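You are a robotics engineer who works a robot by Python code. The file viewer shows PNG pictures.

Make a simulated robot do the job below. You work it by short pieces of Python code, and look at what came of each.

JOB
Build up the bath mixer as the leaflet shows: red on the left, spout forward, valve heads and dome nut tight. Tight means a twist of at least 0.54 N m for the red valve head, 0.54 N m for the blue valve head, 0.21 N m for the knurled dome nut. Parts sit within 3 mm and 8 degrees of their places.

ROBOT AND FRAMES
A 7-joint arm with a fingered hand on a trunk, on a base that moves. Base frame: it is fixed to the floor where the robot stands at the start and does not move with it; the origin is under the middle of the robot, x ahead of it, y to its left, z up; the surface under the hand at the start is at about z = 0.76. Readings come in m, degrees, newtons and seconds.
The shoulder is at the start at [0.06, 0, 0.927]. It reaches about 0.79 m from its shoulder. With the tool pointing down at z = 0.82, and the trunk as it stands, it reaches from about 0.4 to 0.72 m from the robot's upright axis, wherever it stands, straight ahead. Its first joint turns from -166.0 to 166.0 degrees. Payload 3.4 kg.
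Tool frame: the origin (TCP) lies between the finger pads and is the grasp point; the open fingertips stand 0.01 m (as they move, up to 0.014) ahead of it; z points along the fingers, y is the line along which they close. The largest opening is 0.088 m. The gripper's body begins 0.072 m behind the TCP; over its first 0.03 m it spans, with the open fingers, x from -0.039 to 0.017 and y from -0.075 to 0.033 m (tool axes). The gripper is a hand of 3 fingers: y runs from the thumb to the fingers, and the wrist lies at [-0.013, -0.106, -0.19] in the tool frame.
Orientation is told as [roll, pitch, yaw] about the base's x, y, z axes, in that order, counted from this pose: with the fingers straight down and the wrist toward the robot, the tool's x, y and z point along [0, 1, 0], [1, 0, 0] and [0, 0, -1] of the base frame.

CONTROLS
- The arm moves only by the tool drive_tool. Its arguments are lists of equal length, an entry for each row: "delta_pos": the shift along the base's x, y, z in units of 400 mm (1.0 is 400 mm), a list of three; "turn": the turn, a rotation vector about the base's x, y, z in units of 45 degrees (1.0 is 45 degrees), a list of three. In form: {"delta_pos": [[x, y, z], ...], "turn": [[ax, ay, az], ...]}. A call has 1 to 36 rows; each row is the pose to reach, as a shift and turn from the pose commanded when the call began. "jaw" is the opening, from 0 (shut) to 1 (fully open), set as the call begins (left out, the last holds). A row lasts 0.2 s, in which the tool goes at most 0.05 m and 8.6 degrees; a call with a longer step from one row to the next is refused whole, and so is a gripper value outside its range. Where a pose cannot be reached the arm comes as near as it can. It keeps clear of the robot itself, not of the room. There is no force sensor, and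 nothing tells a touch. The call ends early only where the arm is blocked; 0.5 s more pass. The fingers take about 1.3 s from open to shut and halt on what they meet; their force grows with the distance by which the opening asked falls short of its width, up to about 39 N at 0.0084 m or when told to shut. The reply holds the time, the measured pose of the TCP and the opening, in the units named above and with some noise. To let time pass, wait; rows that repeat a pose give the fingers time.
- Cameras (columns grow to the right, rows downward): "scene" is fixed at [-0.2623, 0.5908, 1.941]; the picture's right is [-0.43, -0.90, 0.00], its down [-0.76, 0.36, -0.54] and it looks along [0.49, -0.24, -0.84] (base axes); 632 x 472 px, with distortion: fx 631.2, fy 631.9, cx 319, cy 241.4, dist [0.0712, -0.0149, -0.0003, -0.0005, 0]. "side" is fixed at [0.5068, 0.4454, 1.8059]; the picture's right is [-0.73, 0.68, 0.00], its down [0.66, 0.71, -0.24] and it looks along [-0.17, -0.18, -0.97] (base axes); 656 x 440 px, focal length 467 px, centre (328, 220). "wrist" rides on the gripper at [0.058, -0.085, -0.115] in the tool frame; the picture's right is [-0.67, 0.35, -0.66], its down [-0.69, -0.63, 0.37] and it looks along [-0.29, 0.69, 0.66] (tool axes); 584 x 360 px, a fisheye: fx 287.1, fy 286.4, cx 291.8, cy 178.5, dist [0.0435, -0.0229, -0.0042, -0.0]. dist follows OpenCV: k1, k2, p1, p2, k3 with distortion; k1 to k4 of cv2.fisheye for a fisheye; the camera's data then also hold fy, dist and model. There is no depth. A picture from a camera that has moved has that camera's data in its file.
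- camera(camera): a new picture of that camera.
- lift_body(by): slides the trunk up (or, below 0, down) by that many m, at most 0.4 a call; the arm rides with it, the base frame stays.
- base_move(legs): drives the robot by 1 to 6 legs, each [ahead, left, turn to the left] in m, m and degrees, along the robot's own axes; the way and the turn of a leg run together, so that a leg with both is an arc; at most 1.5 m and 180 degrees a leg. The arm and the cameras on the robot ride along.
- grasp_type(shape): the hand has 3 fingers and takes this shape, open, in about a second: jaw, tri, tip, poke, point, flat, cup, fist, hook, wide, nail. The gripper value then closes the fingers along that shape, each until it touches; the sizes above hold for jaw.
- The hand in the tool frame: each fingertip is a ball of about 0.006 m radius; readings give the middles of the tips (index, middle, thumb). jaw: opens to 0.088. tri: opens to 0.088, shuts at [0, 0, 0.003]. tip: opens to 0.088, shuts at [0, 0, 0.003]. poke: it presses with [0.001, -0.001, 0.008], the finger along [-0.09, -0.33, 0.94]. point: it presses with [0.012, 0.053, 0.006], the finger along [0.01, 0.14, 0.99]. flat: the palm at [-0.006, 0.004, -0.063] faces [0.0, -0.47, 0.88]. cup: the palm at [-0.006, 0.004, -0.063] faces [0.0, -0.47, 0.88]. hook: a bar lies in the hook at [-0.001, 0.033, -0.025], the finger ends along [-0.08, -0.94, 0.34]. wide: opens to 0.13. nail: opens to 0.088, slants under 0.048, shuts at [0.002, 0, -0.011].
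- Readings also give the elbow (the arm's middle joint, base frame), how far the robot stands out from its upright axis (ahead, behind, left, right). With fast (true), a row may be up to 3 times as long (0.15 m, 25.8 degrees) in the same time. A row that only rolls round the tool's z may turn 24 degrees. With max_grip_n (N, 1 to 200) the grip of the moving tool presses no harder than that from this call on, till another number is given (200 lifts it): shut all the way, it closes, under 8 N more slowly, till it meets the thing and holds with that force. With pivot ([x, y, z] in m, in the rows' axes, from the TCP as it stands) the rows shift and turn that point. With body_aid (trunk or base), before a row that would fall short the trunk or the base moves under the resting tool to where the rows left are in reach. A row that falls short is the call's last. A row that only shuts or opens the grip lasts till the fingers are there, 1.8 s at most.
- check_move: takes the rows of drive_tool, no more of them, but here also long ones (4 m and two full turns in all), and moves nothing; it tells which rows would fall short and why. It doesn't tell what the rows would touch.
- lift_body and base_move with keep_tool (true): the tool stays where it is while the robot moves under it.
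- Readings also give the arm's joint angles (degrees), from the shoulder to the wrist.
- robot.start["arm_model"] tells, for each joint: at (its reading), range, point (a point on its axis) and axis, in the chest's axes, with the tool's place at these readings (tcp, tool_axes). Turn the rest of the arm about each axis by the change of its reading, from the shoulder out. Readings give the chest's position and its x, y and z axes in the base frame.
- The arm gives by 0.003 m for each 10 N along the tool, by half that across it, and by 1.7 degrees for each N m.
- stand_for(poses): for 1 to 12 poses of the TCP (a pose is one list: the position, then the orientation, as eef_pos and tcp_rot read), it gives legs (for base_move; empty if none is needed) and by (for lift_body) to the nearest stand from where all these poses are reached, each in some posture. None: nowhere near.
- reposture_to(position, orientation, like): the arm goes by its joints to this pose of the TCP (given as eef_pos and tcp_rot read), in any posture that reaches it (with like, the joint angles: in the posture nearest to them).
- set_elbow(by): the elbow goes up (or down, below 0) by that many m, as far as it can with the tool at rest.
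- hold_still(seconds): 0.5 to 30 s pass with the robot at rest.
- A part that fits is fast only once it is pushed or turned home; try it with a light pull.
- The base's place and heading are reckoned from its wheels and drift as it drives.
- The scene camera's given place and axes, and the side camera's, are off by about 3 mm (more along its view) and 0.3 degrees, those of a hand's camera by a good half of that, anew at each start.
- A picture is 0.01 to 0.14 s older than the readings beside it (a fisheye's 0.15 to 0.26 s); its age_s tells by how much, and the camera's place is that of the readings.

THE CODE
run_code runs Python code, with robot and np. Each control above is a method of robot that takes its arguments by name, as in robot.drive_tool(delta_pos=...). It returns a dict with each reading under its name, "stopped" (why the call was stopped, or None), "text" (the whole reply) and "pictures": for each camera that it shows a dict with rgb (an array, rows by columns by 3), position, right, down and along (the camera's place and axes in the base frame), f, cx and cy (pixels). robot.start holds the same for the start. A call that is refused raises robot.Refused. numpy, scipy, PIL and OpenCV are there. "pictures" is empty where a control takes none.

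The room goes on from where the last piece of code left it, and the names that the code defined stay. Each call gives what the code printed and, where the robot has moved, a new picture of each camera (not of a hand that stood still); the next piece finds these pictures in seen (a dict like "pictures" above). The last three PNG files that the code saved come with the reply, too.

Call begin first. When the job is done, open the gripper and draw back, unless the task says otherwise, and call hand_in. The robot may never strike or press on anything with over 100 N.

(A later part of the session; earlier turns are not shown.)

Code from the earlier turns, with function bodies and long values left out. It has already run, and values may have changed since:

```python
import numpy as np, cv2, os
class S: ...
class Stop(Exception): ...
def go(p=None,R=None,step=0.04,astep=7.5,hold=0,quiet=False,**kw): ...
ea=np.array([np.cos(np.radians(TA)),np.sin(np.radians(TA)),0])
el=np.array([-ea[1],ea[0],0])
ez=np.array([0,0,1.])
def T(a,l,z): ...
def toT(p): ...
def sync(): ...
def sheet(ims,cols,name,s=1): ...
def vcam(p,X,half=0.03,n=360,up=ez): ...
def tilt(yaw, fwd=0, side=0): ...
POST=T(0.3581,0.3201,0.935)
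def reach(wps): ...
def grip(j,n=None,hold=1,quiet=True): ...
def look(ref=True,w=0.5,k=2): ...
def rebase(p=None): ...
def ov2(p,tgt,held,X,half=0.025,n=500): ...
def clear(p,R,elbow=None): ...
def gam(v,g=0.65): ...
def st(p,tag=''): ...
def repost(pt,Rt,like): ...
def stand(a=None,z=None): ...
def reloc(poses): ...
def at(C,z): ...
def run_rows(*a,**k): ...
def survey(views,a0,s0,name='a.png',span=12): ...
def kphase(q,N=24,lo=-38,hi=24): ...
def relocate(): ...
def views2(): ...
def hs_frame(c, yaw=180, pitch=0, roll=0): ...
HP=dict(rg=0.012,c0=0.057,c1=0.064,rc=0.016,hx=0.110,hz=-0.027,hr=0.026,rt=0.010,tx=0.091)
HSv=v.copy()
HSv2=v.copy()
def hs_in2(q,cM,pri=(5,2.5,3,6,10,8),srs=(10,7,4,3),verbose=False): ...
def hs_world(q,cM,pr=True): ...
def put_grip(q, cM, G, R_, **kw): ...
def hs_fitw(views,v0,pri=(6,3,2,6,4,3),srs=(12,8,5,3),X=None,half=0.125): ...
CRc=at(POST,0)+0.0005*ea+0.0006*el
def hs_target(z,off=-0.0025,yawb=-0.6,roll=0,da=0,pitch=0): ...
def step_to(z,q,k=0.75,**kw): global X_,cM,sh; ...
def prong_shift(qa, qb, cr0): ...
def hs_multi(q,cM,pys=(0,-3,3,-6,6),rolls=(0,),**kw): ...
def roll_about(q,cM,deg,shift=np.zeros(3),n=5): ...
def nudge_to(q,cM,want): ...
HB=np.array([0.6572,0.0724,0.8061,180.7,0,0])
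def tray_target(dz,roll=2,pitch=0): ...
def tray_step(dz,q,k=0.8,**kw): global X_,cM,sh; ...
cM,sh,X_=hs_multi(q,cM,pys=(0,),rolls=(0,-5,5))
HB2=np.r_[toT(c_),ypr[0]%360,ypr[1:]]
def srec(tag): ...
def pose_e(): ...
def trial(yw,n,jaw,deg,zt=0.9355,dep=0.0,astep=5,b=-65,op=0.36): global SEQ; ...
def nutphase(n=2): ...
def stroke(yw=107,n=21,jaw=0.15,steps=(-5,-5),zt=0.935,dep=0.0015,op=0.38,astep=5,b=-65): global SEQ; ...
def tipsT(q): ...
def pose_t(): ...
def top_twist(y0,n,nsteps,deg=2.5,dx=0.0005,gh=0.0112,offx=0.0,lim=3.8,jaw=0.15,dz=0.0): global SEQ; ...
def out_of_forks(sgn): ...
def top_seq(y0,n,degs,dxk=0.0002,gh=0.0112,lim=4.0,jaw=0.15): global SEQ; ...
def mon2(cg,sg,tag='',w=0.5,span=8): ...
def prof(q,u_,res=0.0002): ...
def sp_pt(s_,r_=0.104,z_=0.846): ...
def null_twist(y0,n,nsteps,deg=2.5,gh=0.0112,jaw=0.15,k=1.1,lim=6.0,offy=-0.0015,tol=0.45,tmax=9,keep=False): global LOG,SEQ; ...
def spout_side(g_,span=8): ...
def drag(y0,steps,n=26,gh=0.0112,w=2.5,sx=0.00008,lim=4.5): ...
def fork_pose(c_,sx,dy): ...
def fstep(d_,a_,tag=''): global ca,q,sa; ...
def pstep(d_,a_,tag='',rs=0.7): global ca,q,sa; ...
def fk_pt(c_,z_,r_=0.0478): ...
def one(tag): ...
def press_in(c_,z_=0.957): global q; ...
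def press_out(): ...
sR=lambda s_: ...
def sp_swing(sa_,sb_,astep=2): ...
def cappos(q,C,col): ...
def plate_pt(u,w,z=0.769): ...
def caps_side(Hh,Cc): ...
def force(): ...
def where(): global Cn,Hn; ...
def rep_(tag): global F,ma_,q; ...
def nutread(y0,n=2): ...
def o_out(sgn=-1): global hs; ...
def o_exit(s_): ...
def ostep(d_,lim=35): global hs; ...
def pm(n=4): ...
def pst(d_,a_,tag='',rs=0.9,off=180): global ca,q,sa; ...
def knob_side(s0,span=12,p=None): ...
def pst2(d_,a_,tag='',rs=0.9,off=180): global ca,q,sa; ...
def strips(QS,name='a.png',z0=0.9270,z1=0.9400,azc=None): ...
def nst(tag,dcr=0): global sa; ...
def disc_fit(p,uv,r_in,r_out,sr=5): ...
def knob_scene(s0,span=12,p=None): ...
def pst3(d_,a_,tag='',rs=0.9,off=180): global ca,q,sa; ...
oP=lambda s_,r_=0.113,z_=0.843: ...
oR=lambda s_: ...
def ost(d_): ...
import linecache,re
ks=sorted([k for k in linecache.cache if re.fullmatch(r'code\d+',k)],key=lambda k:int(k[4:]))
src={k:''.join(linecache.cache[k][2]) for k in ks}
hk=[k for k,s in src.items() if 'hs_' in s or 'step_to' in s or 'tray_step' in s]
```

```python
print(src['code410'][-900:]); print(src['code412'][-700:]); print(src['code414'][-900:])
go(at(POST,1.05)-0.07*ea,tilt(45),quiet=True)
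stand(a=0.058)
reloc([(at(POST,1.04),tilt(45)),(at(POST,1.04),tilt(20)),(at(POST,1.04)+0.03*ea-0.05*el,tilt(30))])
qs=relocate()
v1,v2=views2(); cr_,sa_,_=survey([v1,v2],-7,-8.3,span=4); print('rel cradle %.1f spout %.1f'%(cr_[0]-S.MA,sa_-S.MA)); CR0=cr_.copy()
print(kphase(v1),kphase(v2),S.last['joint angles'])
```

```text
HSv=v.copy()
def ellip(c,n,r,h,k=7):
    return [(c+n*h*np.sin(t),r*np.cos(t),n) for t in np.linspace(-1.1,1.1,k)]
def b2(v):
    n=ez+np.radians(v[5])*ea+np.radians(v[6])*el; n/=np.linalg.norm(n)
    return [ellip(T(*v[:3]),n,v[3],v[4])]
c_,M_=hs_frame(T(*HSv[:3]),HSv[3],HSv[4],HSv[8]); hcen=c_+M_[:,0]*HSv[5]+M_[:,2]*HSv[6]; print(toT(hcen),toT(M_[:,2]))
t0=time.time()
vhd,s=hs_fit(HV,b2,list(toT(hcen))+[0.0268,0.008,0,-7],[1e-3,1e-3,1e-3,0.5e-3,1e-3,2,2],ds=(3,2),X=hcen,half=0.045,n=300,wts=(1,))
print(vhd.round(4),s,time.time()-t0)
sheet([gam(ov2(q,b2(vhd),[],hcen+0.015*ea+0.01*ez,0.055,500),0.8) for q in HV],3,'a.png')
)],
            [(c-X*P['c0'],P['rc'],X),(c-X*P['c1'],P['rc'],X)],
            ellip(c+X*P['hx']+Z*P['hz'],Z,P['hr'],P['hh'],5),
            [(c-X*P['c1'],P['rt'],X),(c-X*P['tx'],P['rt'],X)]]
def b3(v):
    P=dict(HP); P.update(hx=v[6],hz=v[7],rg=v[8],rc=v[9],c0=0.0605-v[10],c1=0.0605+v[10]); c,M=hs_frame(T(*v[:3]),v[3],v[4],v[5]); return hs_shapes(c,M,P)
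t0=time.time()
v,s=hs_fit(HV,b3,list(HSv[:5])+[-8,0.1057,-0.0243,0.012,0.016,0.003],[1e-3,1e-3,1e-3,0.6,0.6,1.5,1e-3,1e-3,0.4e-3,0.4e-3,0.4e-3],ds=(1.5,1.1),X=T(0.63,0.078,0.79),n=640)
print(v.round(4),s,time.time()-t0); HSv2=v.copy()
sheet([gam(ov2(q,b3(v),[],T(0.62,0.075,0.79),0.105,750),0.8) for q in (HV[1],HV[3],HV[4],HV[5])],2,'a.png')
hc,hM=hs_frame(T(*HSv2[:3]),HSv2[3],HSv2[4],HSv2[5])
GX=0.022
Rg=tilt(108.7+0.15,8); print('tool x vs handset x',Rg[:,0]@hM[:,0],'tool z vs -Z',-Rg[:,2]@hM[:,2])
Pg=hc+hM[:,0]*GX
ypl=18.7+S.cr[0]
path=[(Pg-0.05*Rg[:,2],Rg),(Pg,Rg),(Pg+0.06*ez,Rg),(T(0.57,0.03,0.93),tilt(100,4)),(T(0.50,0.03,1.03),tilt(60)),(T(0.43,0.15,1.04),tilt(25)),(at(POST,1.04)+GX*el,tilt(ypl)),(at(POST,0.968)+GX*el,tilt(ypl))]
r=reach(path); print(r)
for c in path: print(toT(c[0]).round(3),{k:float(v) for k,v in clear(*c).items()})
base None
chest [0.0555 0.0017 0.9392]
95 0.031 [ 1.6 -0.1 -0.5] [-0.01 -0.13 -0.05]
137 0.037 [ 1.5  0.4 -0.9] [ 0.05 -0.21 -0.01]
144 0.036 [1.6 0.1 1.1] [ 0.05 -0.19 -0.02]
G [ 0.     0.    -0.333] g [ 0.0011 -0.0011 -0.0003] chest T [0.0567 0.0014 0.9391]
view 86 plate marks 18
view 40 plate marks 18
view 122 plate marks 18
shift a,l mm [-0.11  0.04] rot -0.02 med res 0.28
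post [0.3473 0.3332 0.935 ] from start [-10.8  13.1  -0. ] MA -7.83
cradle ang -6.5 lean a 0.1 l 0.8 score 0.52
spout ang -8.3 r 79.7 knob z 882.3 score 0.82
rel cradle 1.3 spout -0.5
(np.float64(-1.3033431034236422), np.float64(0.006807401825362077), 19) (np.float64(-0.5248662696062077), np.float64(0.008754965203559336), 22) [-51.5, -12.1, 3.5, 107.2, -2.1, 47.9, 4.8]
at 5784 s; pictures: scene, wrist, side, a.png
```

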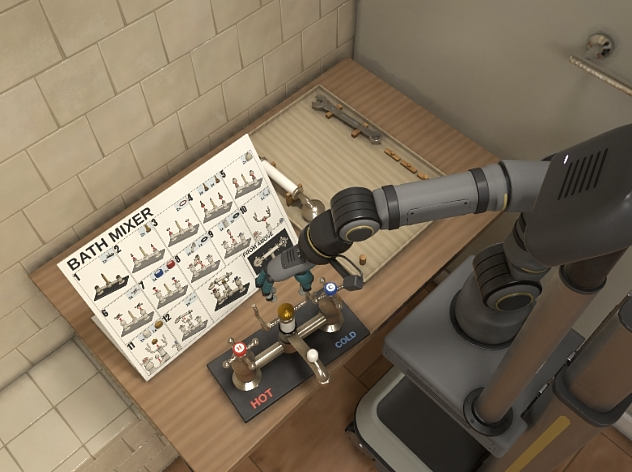

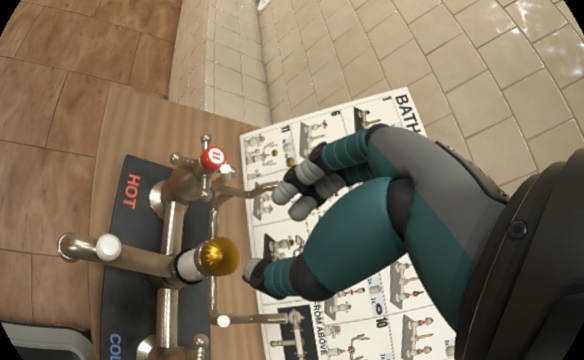

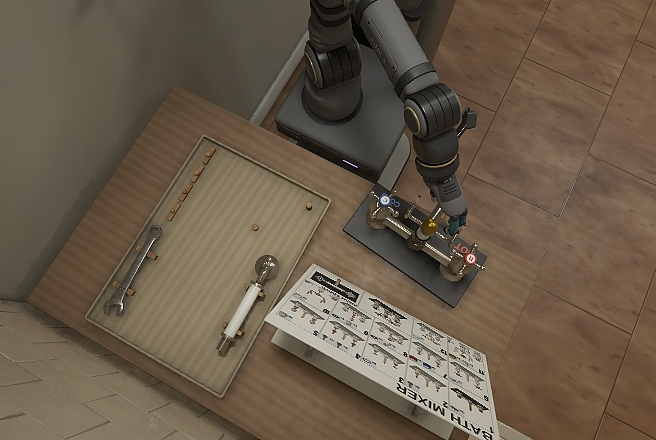

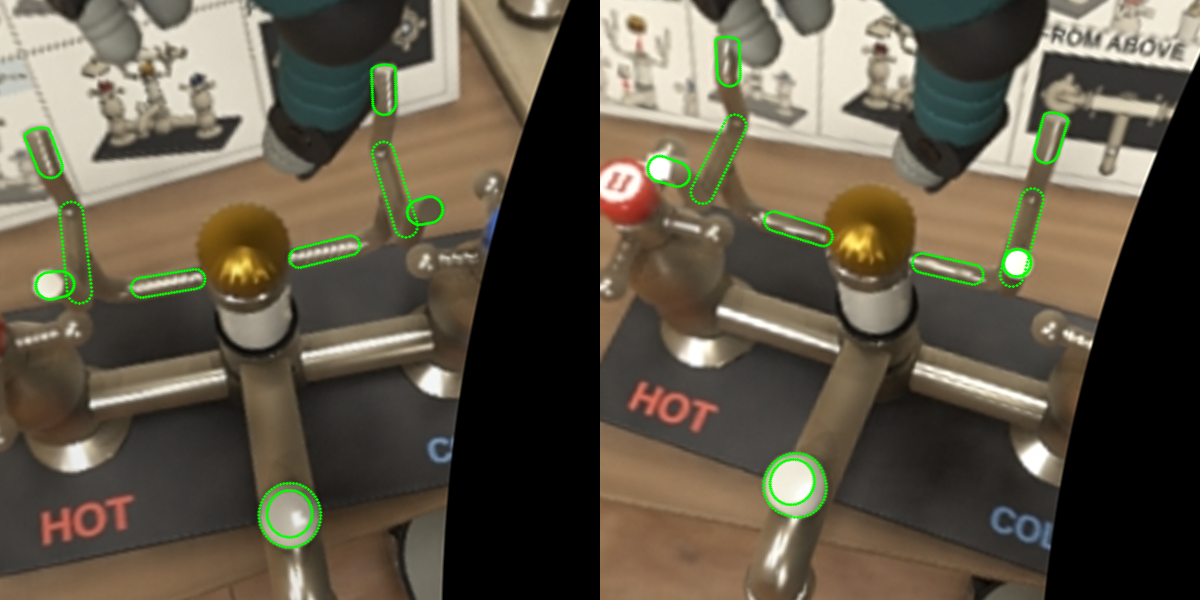

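```python
RP=[(at(POST,1.003)-0.01*ea,tilt(20,22)),(at(POST,1.003)-0.01*ea,tilt(45,22)),(at(POST,1.003)-0.01*ea,tilt(68,22))]
print(reach([(at(POST,1.02),tilt(45,10))]+RP))
def refviews():
    out=[]
    for w_ in RP:
        go(*w_,quiet=True,step=0.02); q_=look(w=0.7); rebase(q_); go(*w_,quiet=True); q_=look(w=0.7,k=4); out.append(q_)
        print(q_['nlm'],((q_['tool'][0]-w_[0])*1000).round(1),'phase %.2f (%.3f) n %d'%kphase(q_),S.last['joint angles'])
    go(at(POST,1.025),tilt(45),quiet=True)
    return out
if reach([(at(POST,1.02),tilt(45,10))]+RP)[0]:
    go(at(POST,1.02),tilt(45,10),quiet=True); REF=refviews(); REFb=refviews()
    for a_,b_ in zip(REF,REFb): print(prong_shift(a_,b_,CR0)[0])
    sheet([gam(vcam(q_,at(POST,0.945),0.07,500),0.8) for q_ in REF],3,'a.png')
```

```text
(True, 'every row is in reach\nfingertips at the last pose, as now bent (base frame): [[0.21, 0.448, 1.009], [0.225, 0.444, 1.009], [0.2, 0.404, 0.992]]')
139 [0.  0.4 0.3] phase -3.71 (0.013) n 25 [-40.4, -5.8, 37.9, 112.2, -59.1, 69.1, 98.5]
87 [ 0.2 -0.3 -0.8] phase -3.42 (0.012) n 26 [-43.1, -20.7, 24.4, 125.5, -50.7, 36.8, 75.0]
43 [ 0.2 -0.9 -0.3] phase -3.76 (0.015) n 24 [-63.9, -25.0, -4.2, 130.3, -32.9, 19.0, 35.2]
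139 [-0.  0. -1.] phase -4.13 (0.012) n 25 [-62.2, -4.8, 17.3, 112.3, -60.8, 70.6, 99.4]
91 [ 0.1 -0.3  0.1] phase -3.77 (0.013) n 25 [-64.6, -18.6, 7.0, 125.2, -59.7, 42.6, 81.0]
44 [1.1 0.  0.1] phase -3.52 (0.019) n 25 [-75.8, -25.8, -13.8, 130.4, -45.5, 21.1, 45.6]
[(0.08, [-0.12, 0.12], 0.99), (0.44, [-0.12, 0.25], 0.98), (-0.35, [-0.12, 0.25], 0.98), (-1.31, [0.62, 1.25], 0.99)]
[(0.0, [0.0, 0.0], 0.99), (-0.07, [0.0, -0.12], 0.98), (-0.06, [-0.12, 0.0], 0.99), (0.11, [0.0, -0.12], 0.99)]
[(-0.16, [0.0, -0.12], 0.98), (0.0, [0.0, 0.0], 0.98), (0.12, [0.0, -0.12], 0.98), (0.41, [0.0, -0.25], 0.97)]
at 5807 s; pictures: scene, wrist, side, a.png
```

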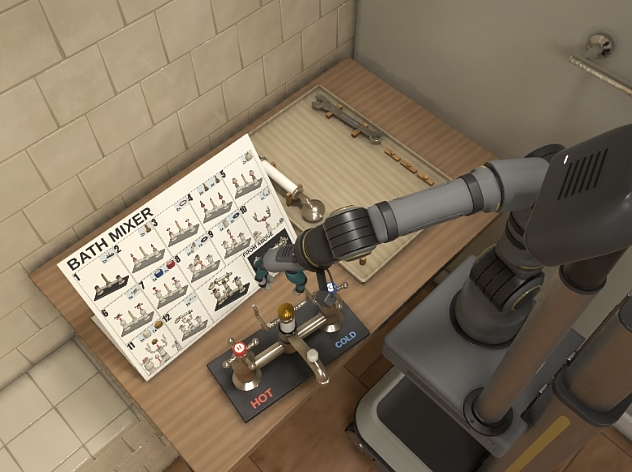

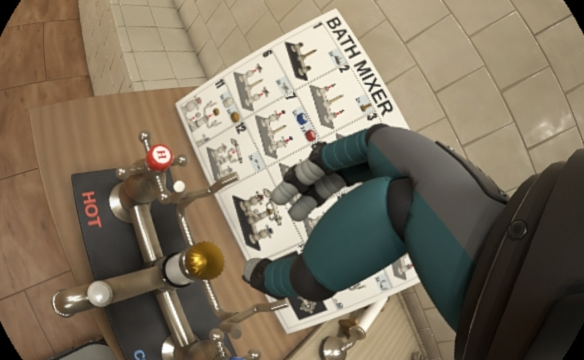

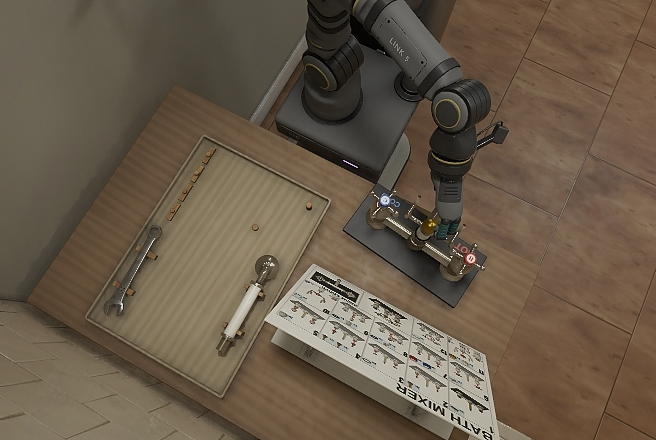

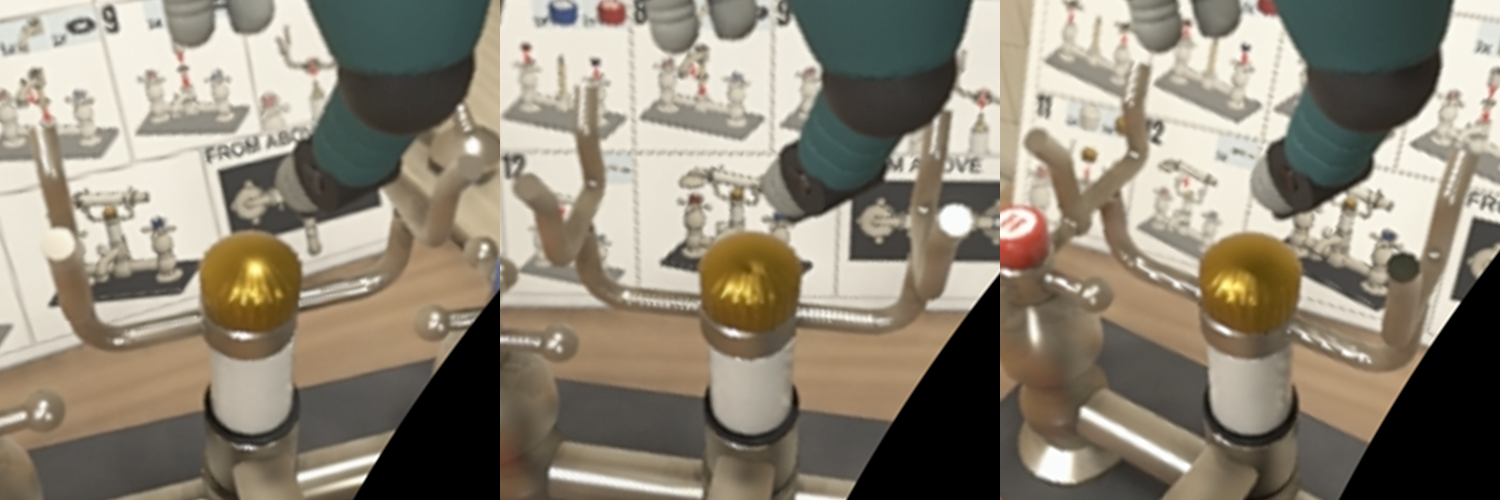

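```python
print(S.last['joint angles'],S.last['elbow'])
hc,hM=hs_frame(T(*HB2[:3]),*HB2[3:6]); S.gx=0.029
Rg=tilt(108.7+HB2[3]-180,-13); Pg=hc+hM[:,0]*S.gx
print('tool z vs handset -Z',np.degrees(np.arccos(-Rg[:,2]@hM[:,2])))
ypl=18.7+CR0[0]
path=[(T(0.43,0.15,1.04),tilt(45)),(T(0.50,0.03,1.03),tilt(65)),(T(0.57,0.03,0.93),tilt(100,-4)),(Pg-0.05*Rg[:,2]-0.012*el,Rg),(Pg,Rg),(Pg+0.04*ez,Rg),(T(0.57,0.03,0.92),tilt(100,-7)),(T(0.50,0.03,1.02),tilt(60,-2)),(T(0.44,0.12,1.04),tilt(28,0)),(at(POST,1.04)+S.gx*el,tilt(ypl)),(at(POST,0.968)+S.gx*el,tilt(ypl))]
r=reach(path); print(r)
for c in path: print(toT(c[0]).round(3),{k:float(v) for k,v in clear(*c).items()})
```

```text
[-78.3, -8.5, -14.2, 101.9, -27.6, 58.4, 46.2] [0.1183, 0.0325, 1.2016]
tool z vs handset -Z 0.22884638188377182
(True, 'every row is in reach\nfingertips at the last pose, as now bent (base frame): [[0.231, 0.469, 0.966], [0.236, 0.455, 0.966], [0.186, 0.452, 0.967]]')
[0.43 0.15 1.04] {'cam': 0.312, 'wrist': 0.317, 'body': 0.227, 'fore': 0.327, 'tips': 0.143}
[0.5  0.03 1.03] {'cam': 0.28, 'wrist': 0.298, 'body': 0.206, 'fore': 0.308, 'tips': 0.115}
[0.57 0.03 0.93] {'cam': 0.204, 'wrist': 0.193, 'body': 0.121, 'fore': 0.203, 'tips': 0.054}
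[0.627 0.073 0.855] {'cam': 0.114, 'wrist': 0.086, 'body': 0.045, 'fore': 0.096, 'tips': 0.01}
[0.627 0.074 0.806] {'cam': 0.107, 'wrist': 0.079, 'body': 0.044, 'fore': 0.089, 'tips': 0.01}
[0.627 0.074 0.846] {'cam': 0.112, 'wrist': 0.083, 'body': 0.044, 'fore': 0.093, 'tips': 0.01}
[0.57 0.03 0.92] {'cam': 0.197, 'wrist': 0.182, 'body': 0.114, 'fore': 0.192, 'tips': 0.053}
[0.5  0.03 1.02] {'cam': 0.27, 'wrist': 0.29, 'body': 0.2, 'fore': 0.3, 'tips': 0.111}
[0.44 0.12 1.04] {'cam': 0.295, 'wrist': 0.32, 'body': 0.227, 'fore': 0.33, 'tips': 0.131}
[0.347 0.362 1.04 ] {'cam': 0.363, 'wrist': 0.398, 'body': 0.306, 'fore': 0.386, 'tips': 0.209}
[0.347 0.362 0.968] {'cam': 0.327, 'wrist': 0.362, 'body': 0.271, 'fore': 0.372, 'tips': 0.174}
at 5807 s; pictures: scene, wrist, side
```

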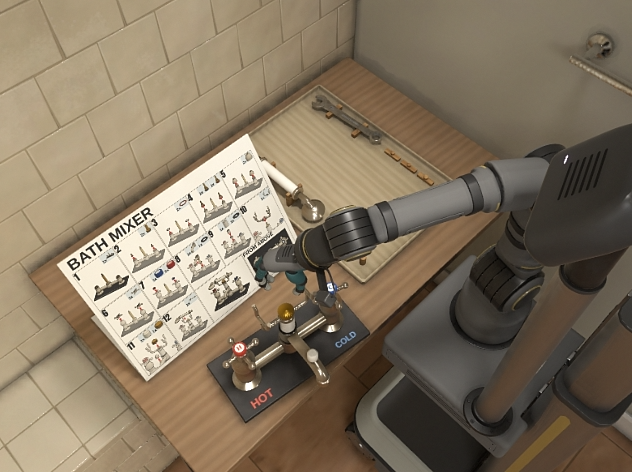

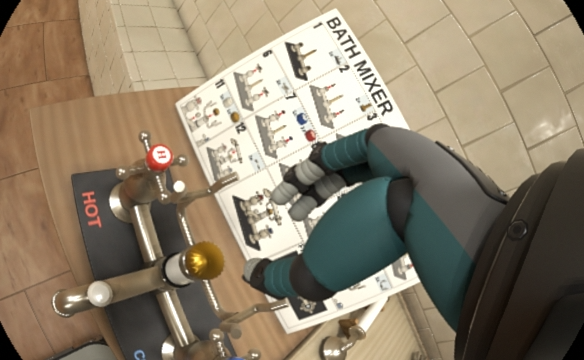

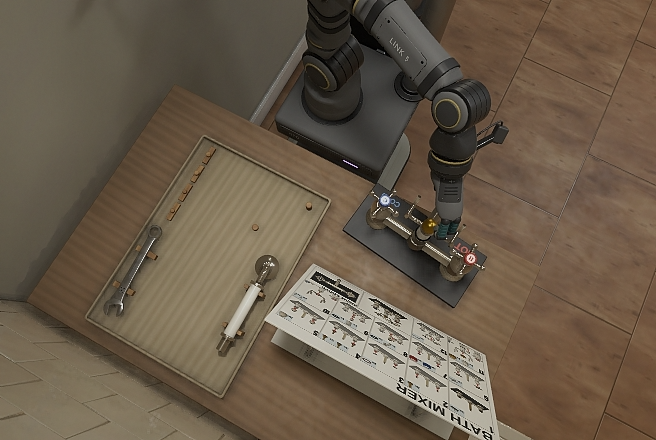

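```python
grip(0.45,n=200); S.ref=False
go(at(POST,1.04),tilt(45),quiet=True); rebase(look())
HV=[]
for w_ in path[:3]:
    go(*w_,step=0.03,quiet=True)
q=look(False); rebase(q); HV.append(q)
go(Pg-0.05*Rg[:,2]-0.012*el,Rg,step=0.025,quiet=True); q=look(False); rebase(q); HV.append(q)
go(Pg-0.024*Rg[:,2],Rg,step=0.012,quiet=True); q=look(False); rebase(q); HV.append(q)
print(S.last['joint angles'])
hv,sh,X_=hs_fitw(HV,HB2,srs=(12,8,5,3))
for q_ in HV: hs_fitw([q_],hv,srs=(8,5,3))
sheet([gam(ov2(q_,sh,[],X_,0.125,640),0.8) for q_ in HV[1:]],2,'a.png')
```

```text
[-150.1, -69.0, -103.6, 59.0, -43.3, 79.4, -66.1]
  handset [656.8  74.1 804.9] yaw 180.0 pitch -0.3 roll 12.8 res 1.47 n 497
  handset [655.1  74.4 805.2] yaw 180.8 pitch 0.1 roll 10.4 res 0.61 n 138
  handset [657.6  74.3 805.1] yaw 180.2 pitch 0.5 roll 11.5 res 0.53 n 181
  handset [657.4  72.9 805.1] yaw 180.2 pitch 0.1 roll 11.2 res 0.50 n 181
at 5819 s; pictures: scene, wrist, side, a.png
```

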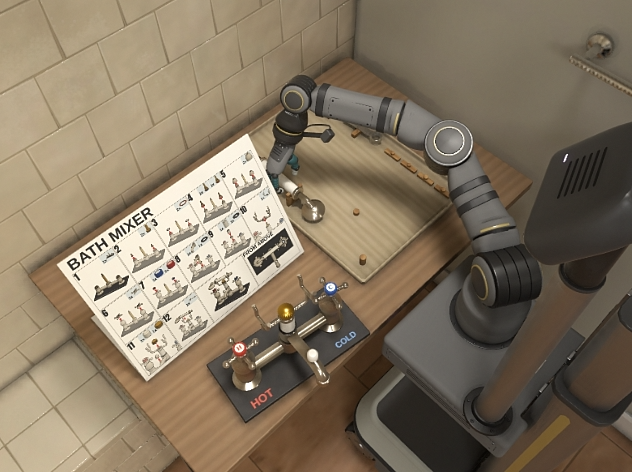

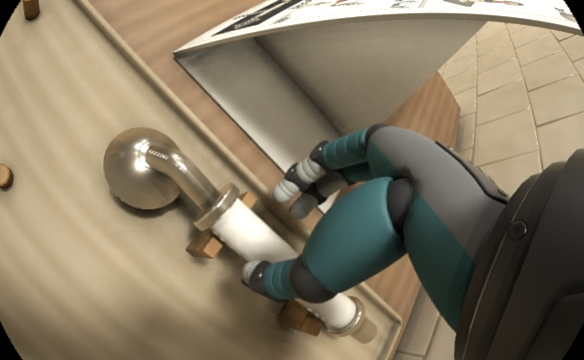

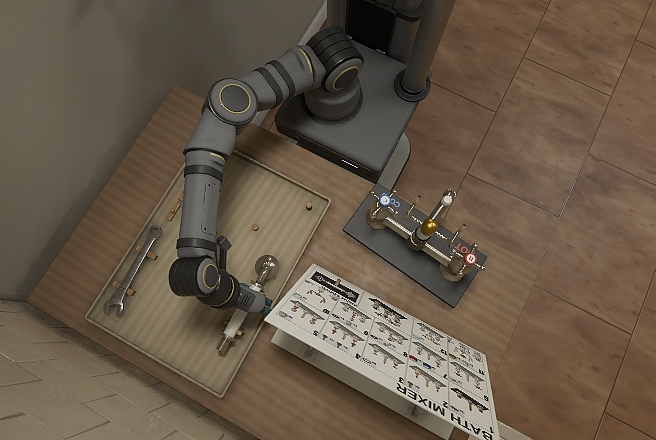

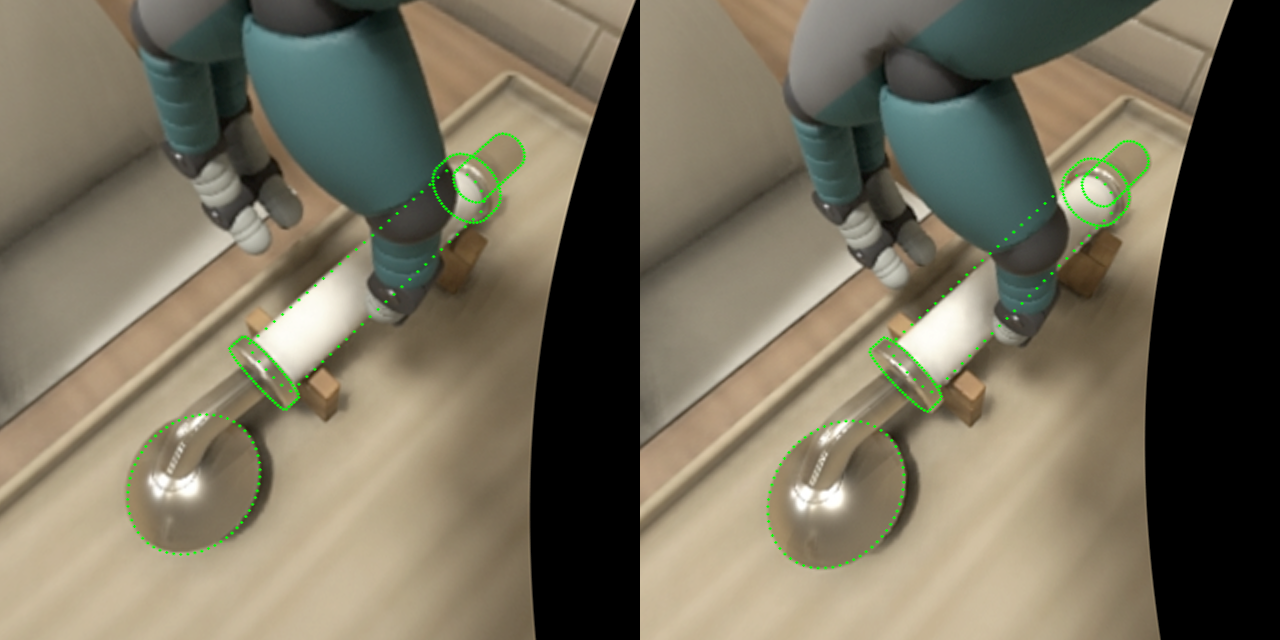

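```python
go(Pg-0.05*Rg[:,2]-0.012*el,Rg,step=0.02,quiet=True)
print(S.last['joint angles'],toT(np.array(S.last['elbow'])))
print(reach(path[4:]))
S.last=robot.set_elbow(by=0.10); print(S.last['text'][:900]); sync()
```

```text
[-150.6, -67.2, -102.4, 56.2, -42.4, 82.9, -66.4] [ 0.3464 -0.0857  1.0326]
(True, 'every row is in reach\nfingertips at the last pose, as now bent (base frame): [[0.231, 0.47, 0.965], [0.235, 0.455, 0.965], [0.183, 0.451, 0.966]]')
time_s: 5821.4
eef_pos: [0.5668, 0.274, 0.8569]
tcp_rot: [0.2, 13.0, 109.4]
opening: 0.0397
shape: tri
fingertips: [[0.0079, 0.025, 0.003], [-0.0082, 0.026, 0.0036], [-0.0009, -0.0257, 0.0015]]
joint angles: [-161.3, -52.0, -138.5, 55.3, -7.7, 77.2, -79.9]
elbow: [0.3309, 0.0614, 1.0763]
out of reach, approached as far as the arm can: row 1
trunk travel left (down, up): [-0.413, 0.177]
robot x, y, heading: [0.0528, 0.0171, 19.1]
stands out: [0.624, 0.275, 0.281, 0.281]
chest position: [0.0537, 0.0197, 0.9377]
chest axes: [[0.9451, 0.3269, -0.0002], [-0.3269, 0.9451, -0.0004], [0.0, 0.0005, 1.0]]
at 5821 s; pictures: scene, wrist, side
```

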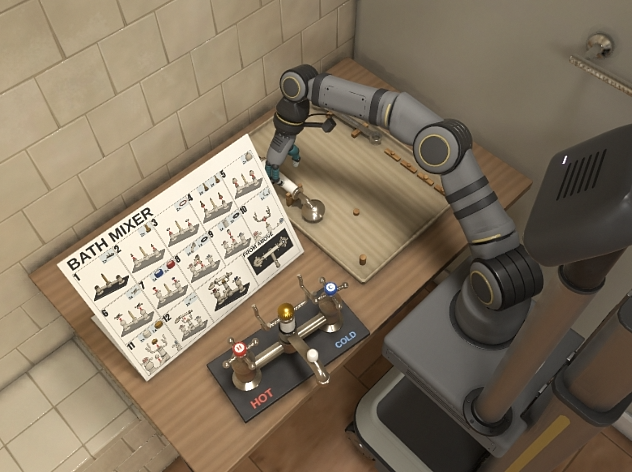

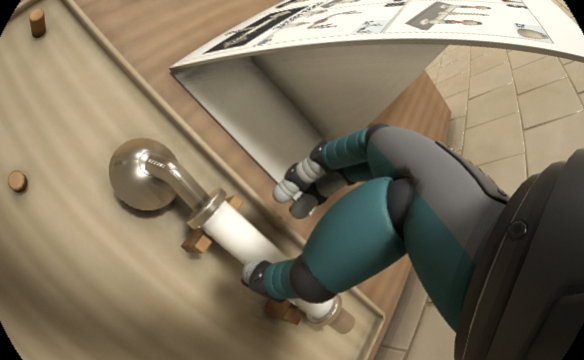

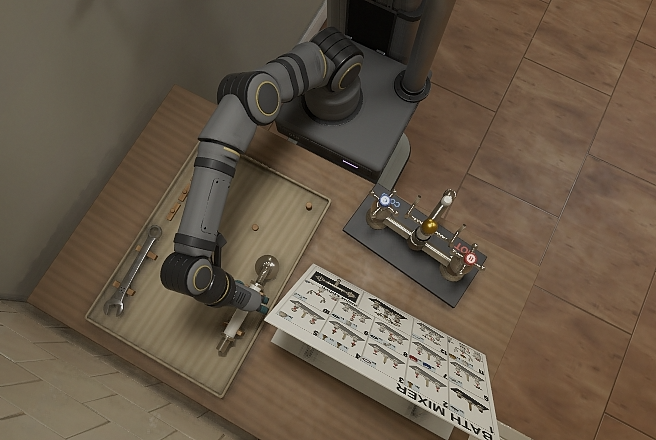

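```python
out_=[(T(0.57,0.03,0.94),tilt(100,-4)),(T(0.50,0.03,1.05),tilt(85)),(T(0.40,0.12,1.16),tilt(80))]
r=reach(out_); print(r)
if r[0]:
    try:
        for w_ in out_: go(*w_,step=0.03,quiet=True); print(S.last['joint angles'])
    except Stop as e: print('stop',e)
print(toT(S.p))
```

```text
(True, 'every row is in reach\nfingertips at the last pose, as now bent (base frame): [[0.334, 0.272, 1.156], [0.35, 0.27, 1.156], [0.334, 0.22, 1.157]]')
[-131.3, -41.1, -113.8, 75.0, -5.5, 75.1, -73.2]
[-96.7, -19.6, -91.1, 85.3, 13.6, 76.9, -65.0]
[-65.2, -20.8, -39.7, 81.5, 8.4, 84.6, -36.0]
[0.4  0.12 1.16]
at 5826 s; pictures: scene, wrist, side
```

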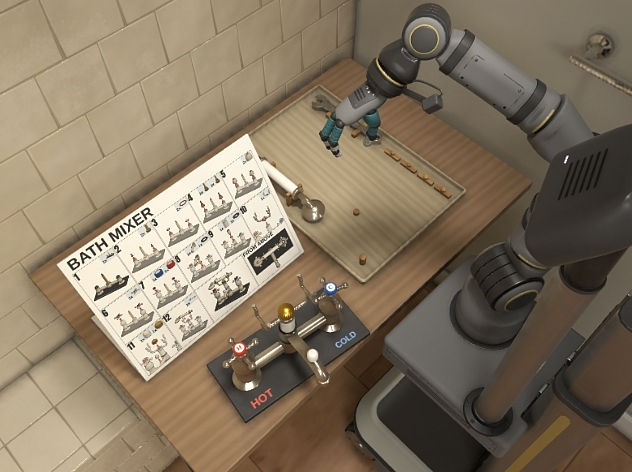

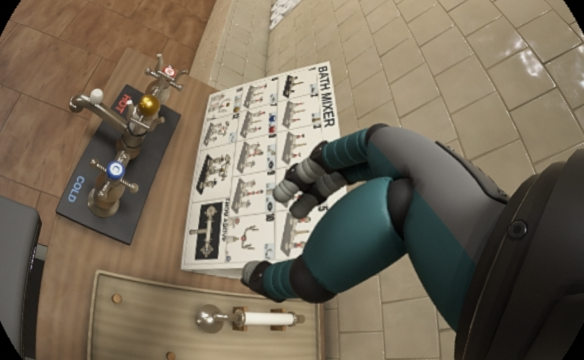

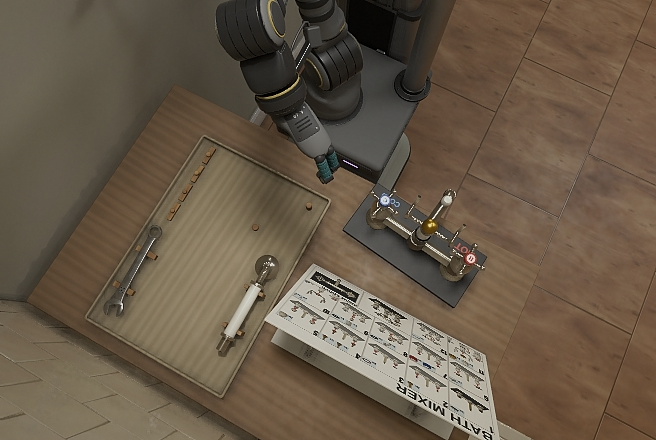

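```python
repost(T(0.42,0.06,1.15),tilt(80),[-15,-12,0,85,0,85,-35])
try:
    for w_ in [(T(0.50,0.03,1.04),tilt(85)),(T(0.57,0.03,0.94),tilt(100,-4)),(Pg-0.05*Rg[:,2]-0.012*el,Rg)]:
        assert reach([w_])[0]
        go(*w_,step=0.03,quiet=True); print(S.last['joint angles'])
except Stop as e: print('stop',e)
print(reach(path[4:]))
```

```text
t 5827.8 pos [0.3754, 0.1953, 1.1512] rot [0.0, -0.2, 80.5] open 0.0397 err mm [-1.   0.6  0.9] deg [ 0.2 -0.   0.2] q [-29.8, -12.8, -29.6, 80.7, 25.9, 91.1, -56.7] 
[0.1045, 0.0072, 1.2001]
[-25.1, 4.1, -39.0, 86.9, 39.1, 83.7, -82.0]
[-15.4, 29.2, -34.3, 74.5, 48.8, 87.6, -102.5]
[-16.1, 49.2, -29.5, 55.5, 46.1, 84.2, -101.9]
(True, 'every row is in reach\nfingertips at the last pose, as now bent (base frame): [[0.232, 0.47, 0.965], [0.236, 0.454, 0.965], [0.184, 0.451, 0.966]]')
at 5833 s; pictures: scene, wrist, side
```

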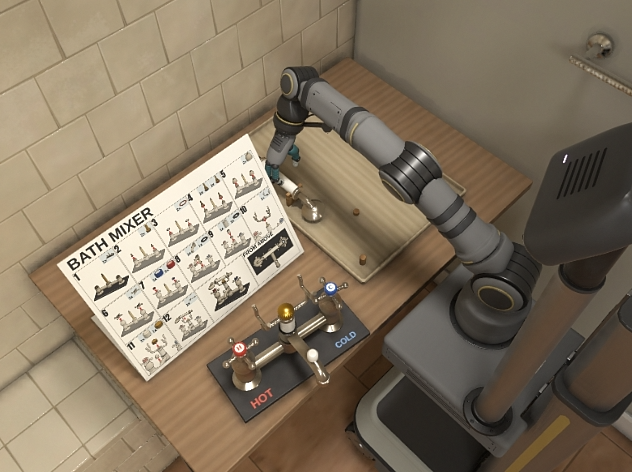

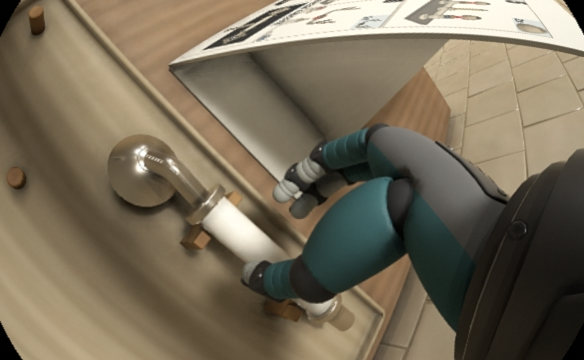

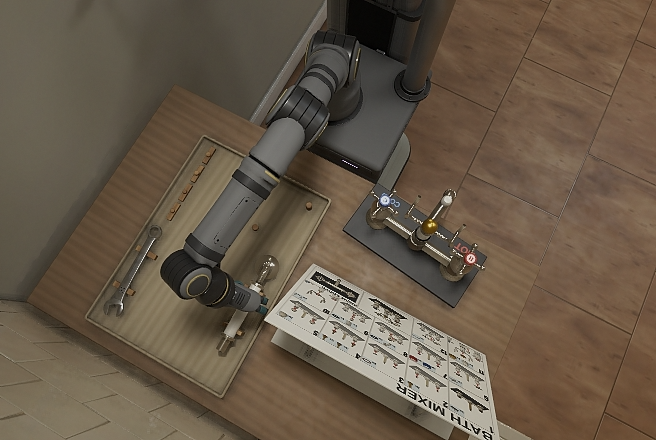

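```python
q=look(False); rebase(q); hv,sh,X_=hs_fitw([q],hv,srs=(12,8,5,3))
hc,hM=hs_frame(T(*hv[:3]),*hv[3:6]); Rg=tilt(108.7+hv[3]-180,-12.5); Pg=hc+hM[:,0]*S.gx
go(Pg-0.024*Rg[:,2],Rg,step=0.012,quiet=True); q=look(False); rebase(q); hv,sh,X_=hs_fitw([q],hv,srs=(8,5,3))
hc,hM=hs_frame(T(*hv[:3]),*hv[3:6]); Rg=tilt(108.7+hv[3]-180,-12.5); Pg=hc+hM[:,0]*S.gx
go(Pg-0.008*Rg[:,2],Rg,step=0.008,quiet=True); q=look(False); rebase(q); hv,sh,X_=hs_fitw([q],hv,srs=(8,5,3))
hc,hM=hs_frame(T(*hv[:3]),*hv[3:6]); Rg=tilt(108.7+hv[3]-180,-12.5); Pg=hc+hM[:,0]*S.gx
go(Pg-Rg@np.array([0,-0.0005,0.0]),Rg,step=0.004,quiet=True); q=look(False); st(q)
cM0=(q['tool'][1].T@(hc-q['tool'][0]),q['tool'][1].T@hM); cM,sh,X_=hs_in2(q,cM0,srs=(8,5,3)); hs_world(q,cM)
sheet([gam(ov2(q,sh,[],X_,0.125,900),0.8)],1,'a.png')
```

```text
handset [656.2  73.3 805.1] yaw 180.3 pitch 0.5 roll 11.5 res 0.47 n 176
  handset [657.5  74.1 805.4] yaw 180.2 pitch 0.4 roll 11.3 res 0.43 n 181
  handset [657.9  74.5 805.4] yaw 180.2 pitch 0.1 roll 11.5 res 0.65 n 178
 yaw 108.9 e [-0.65 -0.34 -0.07] rot [0.01 0.01 0.12] bottom z 795.0 open 0.0397 lm None
  grip pt in tool [-0.6 -1.3  0.1] rot [-0.9  0.1  0.2] res 0.59 n 176 open 39.7 [[7.9, 25.0, 3.0], [-8.2, 26.0, 3.6], [-0.9, -25.7, 1.5]]
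  world: centre [657.8  73.5 805.5] grip [628.8  73.4 805.5] yaw -179.9 pitch 0.0 roll 11.6
at 5838 s; pictures: scene, wrist, side, a.png
```

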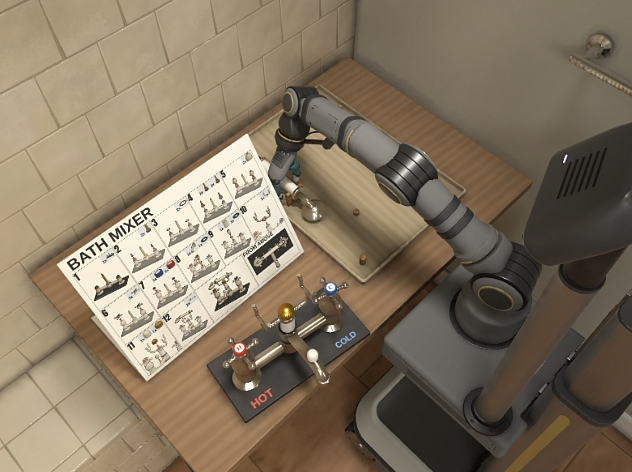

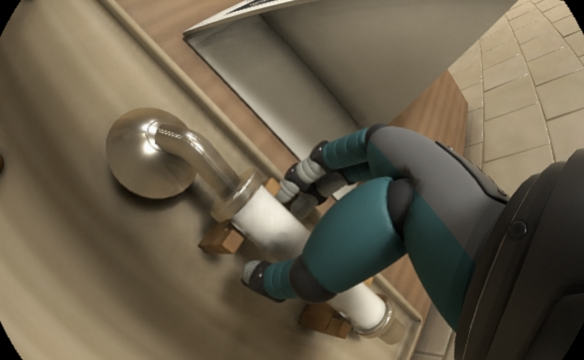

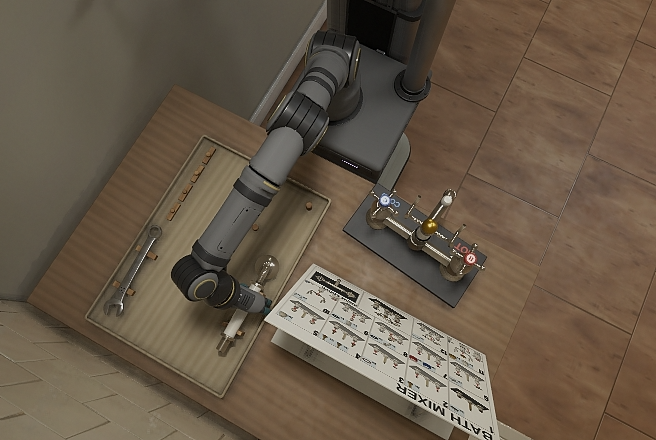

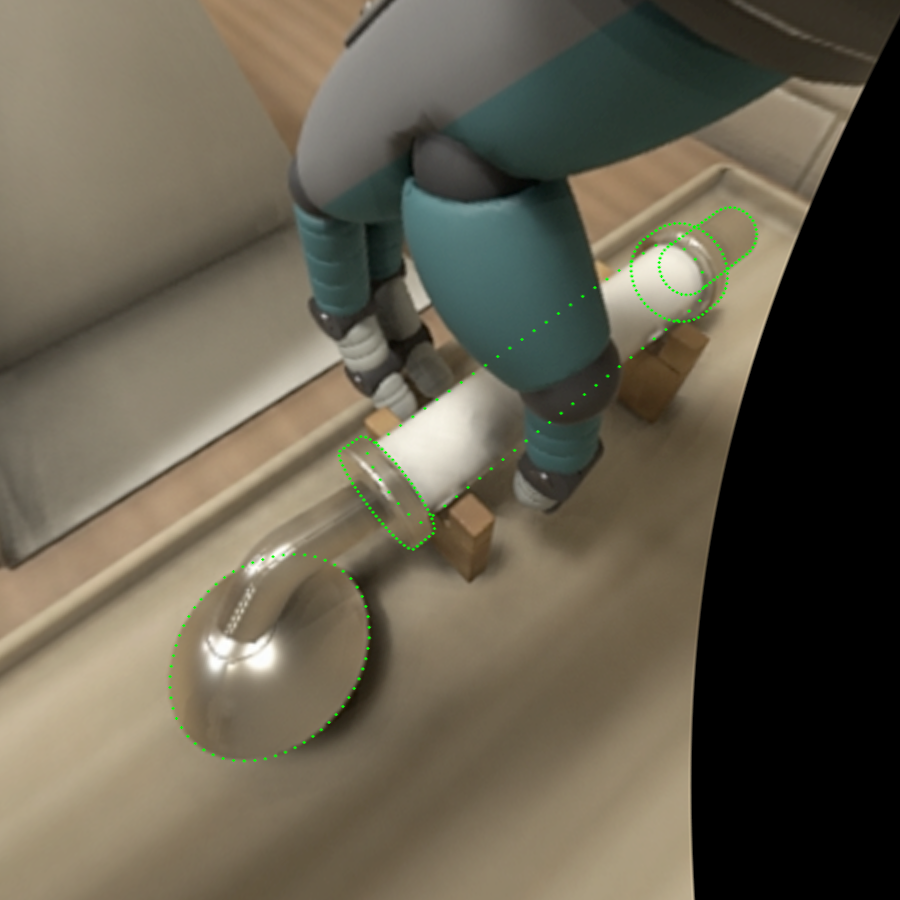

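```python
want=np.array([-0.0002,-0.0004,-0.0004])
for _ in range(3):
    g_=cM[0]+cM[1][:,0]*S.gx
    if np.abs(g_-want).max()<0.00055: break
    q,cM,sh,X_=nudge_to(q,cM,want)
g_=cM[0]+cM[1][:,0]*S.gx; print(g_*1000)
assert np.abs(g_-want).max()<0.001
grip(0.19,n=18,hold=4); q=look(False); st(q); cM,sh,X_=hs_multi(q,cM,pys=(0,),rolls=(0,4,-4)); hs_world(q,cM)
go(S.p+0.005*ez,S.R,step=0.002,quiet=True)
for k in range(4):
    q=look(False,w=[0.5,1.5,2,2][k]); print(S.last['time_s'],end=''); cM,sh,X_=hs_multi(q,cM,pys=(0,-2.5,2.5))
hs_world(q,cM); st(q)
sheet([gam(ov2(q,sh,[],X_,0.125,900),0.8)],1,'a.png')
```

```text
grip pt in tool [-0.5 -0.6 -0.7] rot [-0.8  0.   0.2] res 0.62 n 176 open 39.7 [[7.9, 25.0, 3.0], [-8.2, 26.0, 3.6], [-0.9, -25.7, 1.5]]
[-0.4657 -0.5562 -0.6689]
 yaw 108.9 e [-0.68 -0.34  0.3 ] rot [0.02 0.03 0.1 ] bottom z 795.1 open 0.0175 lm None
  grip pt in tool [-0.2 -0.  -0.8] rot [-2.6  0.   0.2] res 0.49 n 180 open 17.5 [[7.2, 14.1, 3.5], [-6.7, 14.0, 2.8], [-0.4, -16.4, 1.7]]
  world: centre [657.7  74.  806.2] grip [628.7  73.9 806.2] yaw -179.9 pitch 0.0 roll 9.9
5843.5  grip pt in tool [-0.2  0.2 -0.5] rot [-1.9  2.4  0.5] res 0.52 n 181 open 18.2 [[6.8, 14.7, 2.5], [-6.9, 15.7, 4.0], [-0.4, -16.4, 1.7]]
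5845.0  grip pt in tool [-0.3 -0.1 -0.8] rot [-3.7  1.7  0.3] res 0.43 n 179 open 16.5 [[7.7, 14.1, 3.3], [-6.8, 13.8, 3.7], [0.0, -15.2, 3.1]]
5847.0  grip pt in tool [-0.2 -0.  -0.9] rot [-4.4  0.7  1.3] res 0.46 n 180 open 17.6 [[7.7, 14.1, 3.3], [-8.0, 14.5, 3.5], [0.2, -15.9, 3.2]]
5849.0  grip pt in tool [-0.4 -0.2 -0.7] rot [-5.7  3.4  1. ] res 0.42 n 181 open 17.1 [[7.7, 14.1, 3.3], [-8.0, 14.5, 3.5], [0.2, -15.9, 3.2]]
  world: centre [656.8  73.8 808. ] grip [627.9  74.4 809.6] yaw 178.8 pitch 3.2 roll 6.8
 yaw 108.9 e [-1.93  0.01 -1.24] rot [0.06 0.01 0.17] bottom z 798.5 open 0.0171 lm None
at 5849 s; pictures: scene, wrist, side, a.png
```

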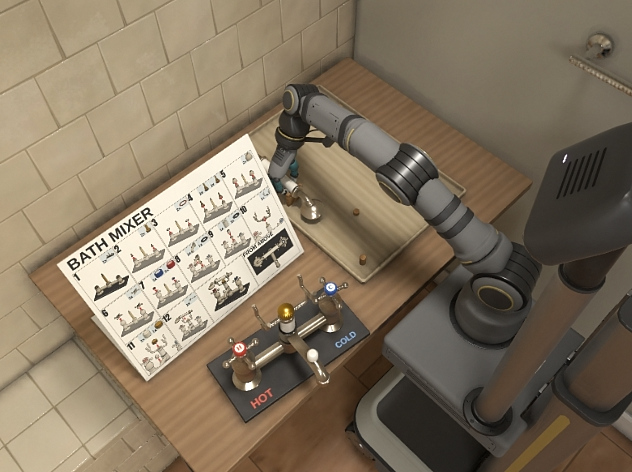

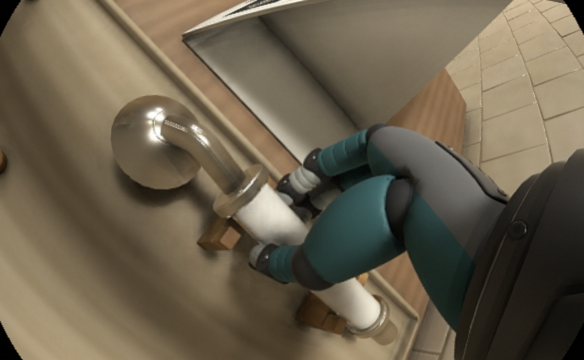

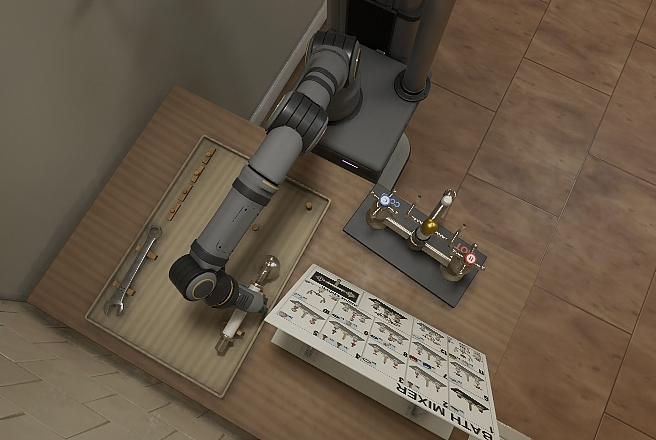

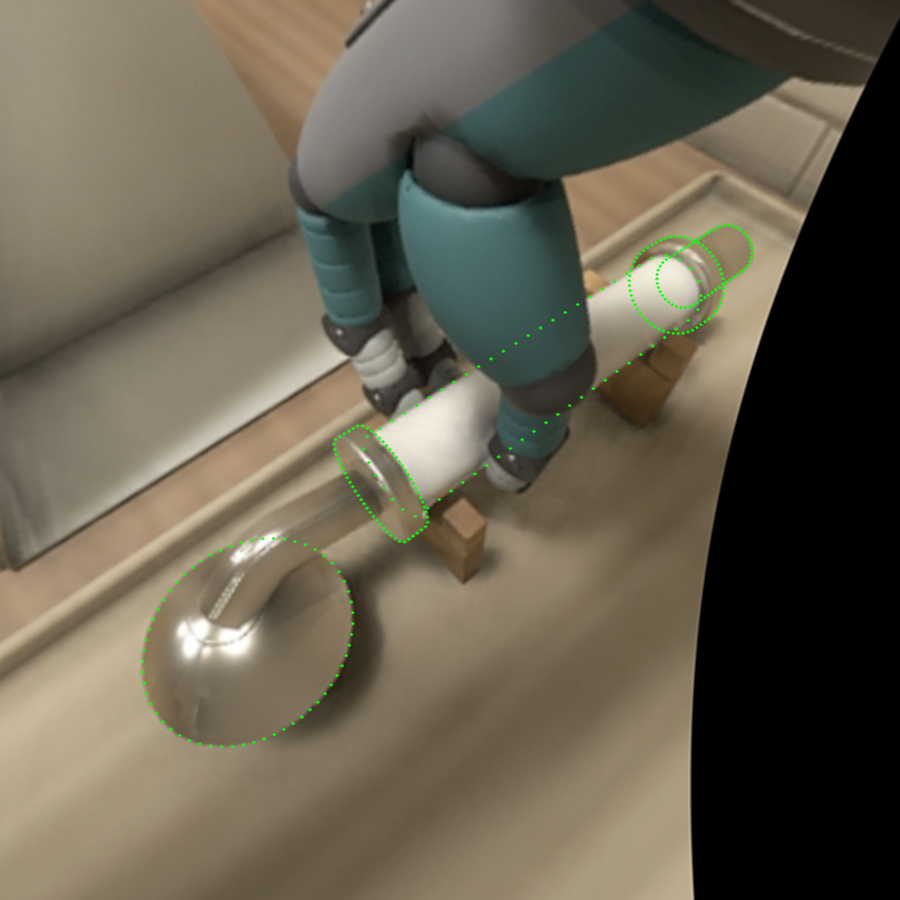

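```python
rows=roll_about(q,cM,-7.5,n=5); print(reach(rows)[0]); run_rows(rows,True)
for k in range(2):
    q=look(False,w=[0.5,2.5][k]); print(S.last['time_s'],end=''); cM,sh,X_=hs_multi(q,cM,pys=(0,-2.5,2.5)); c_,M_,ypr=hs_world(q,cM)
def fwd_of(R): return np.degrees(np.arcsin(R[2,1]))
print('hand fwd',fwd_of(q['tool'][1]))
g_w=c_+M_[:,0]*S.gx; tgt=T(0.6287,0.0737,0.8060)
go(S.p+(tgt-g_w)+0.001*ez,S.R,step=0.0015,quiet=True); q=look(False); st(q); cM,sh,X_=hs_multi(q,cM,pys=(0,-2,-4)); c_,M_,ypr=hs_world(q,cM)
g_w=c_+M_[:,0]*S.gx; go(S.p+(tgt-g_w)*0.9,S.R,step=0.0015,quiet=True); q=look(False); st(q); cM,sh,X_=hs_multi(q,cM,pys=(0,-2)); c_,M_,ypr=hs_world(q,cM)
```

```text
True
5851.0  grip pt in tool [-0.4 -0.4 -1.2] rot [-6.4  2.1  1. ] res 0.40 n 178 open 18.0 [[6.9, 13.0, 3.1], [-7.2, 13.7, 3.8], [0.1, -16.0, 2.1]]
  world: centre [658.5  73.3 809.6] grip [629.5  73.9 810.7] yaw 178.9 pitch 2.2 roll -1.0
5853.5  grip pt in tool [-0.1 -0.1 -1.5] rot [-6.8  0.9  1.5] res 0.46 n 184 open 17.9 [[6.9, 13.0, 3.1], [-7.3, 13.5, 2.6], [0.5, -16.2, 2.2]]
  world: centre [658.1  73.4 810.4] grip [629.1  74.2 810.9] yaw 178.4 pitch 0.9 roll -1.4
hand fwd -5.38144977089708
 yaw 108.9 e [-1.25  0.99 -1.49] rot [-0.38  0.23 -0.17] bottom z 794.3 open 0.018 lm None
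  grip pt in tool [-0.1 -0.6 -1.2] rot [-6.2  0.7  0.8] res 0.49 n 181 open 18.0 [[7.1, 13.9, 2.9], [-8.1, 14.2, 2.4], [-0.8, -16.4, 2.0]]
  world: centre [657.2  73.8 805.6] grip [628.2  74.3 806. ] yaw 179.2 pitch 0.8 roll -0.9
 yaw 108.9 e [-1.5   0.21 -1.48] rot [-0.37  0.15 -0.18] bottom z 794.3 open 0.018 lm None
  grip pt in tool [-0.1 -0.2 -1.8] rot [-7.3  1.1  1. ] res 0.50 n 180 open 18.0 [[7.1, 13.9, 2.9], [-8.1, 14.2, 2.4], [1.2, -15.7, 1.6]]
  world: centre [657.1  73.1 806.1] grip [628.1  73.6 806.6] yaw 179.0 pitch 1.1 roll -2.0
at 5856 s; pictures: scene, wrist, side
```

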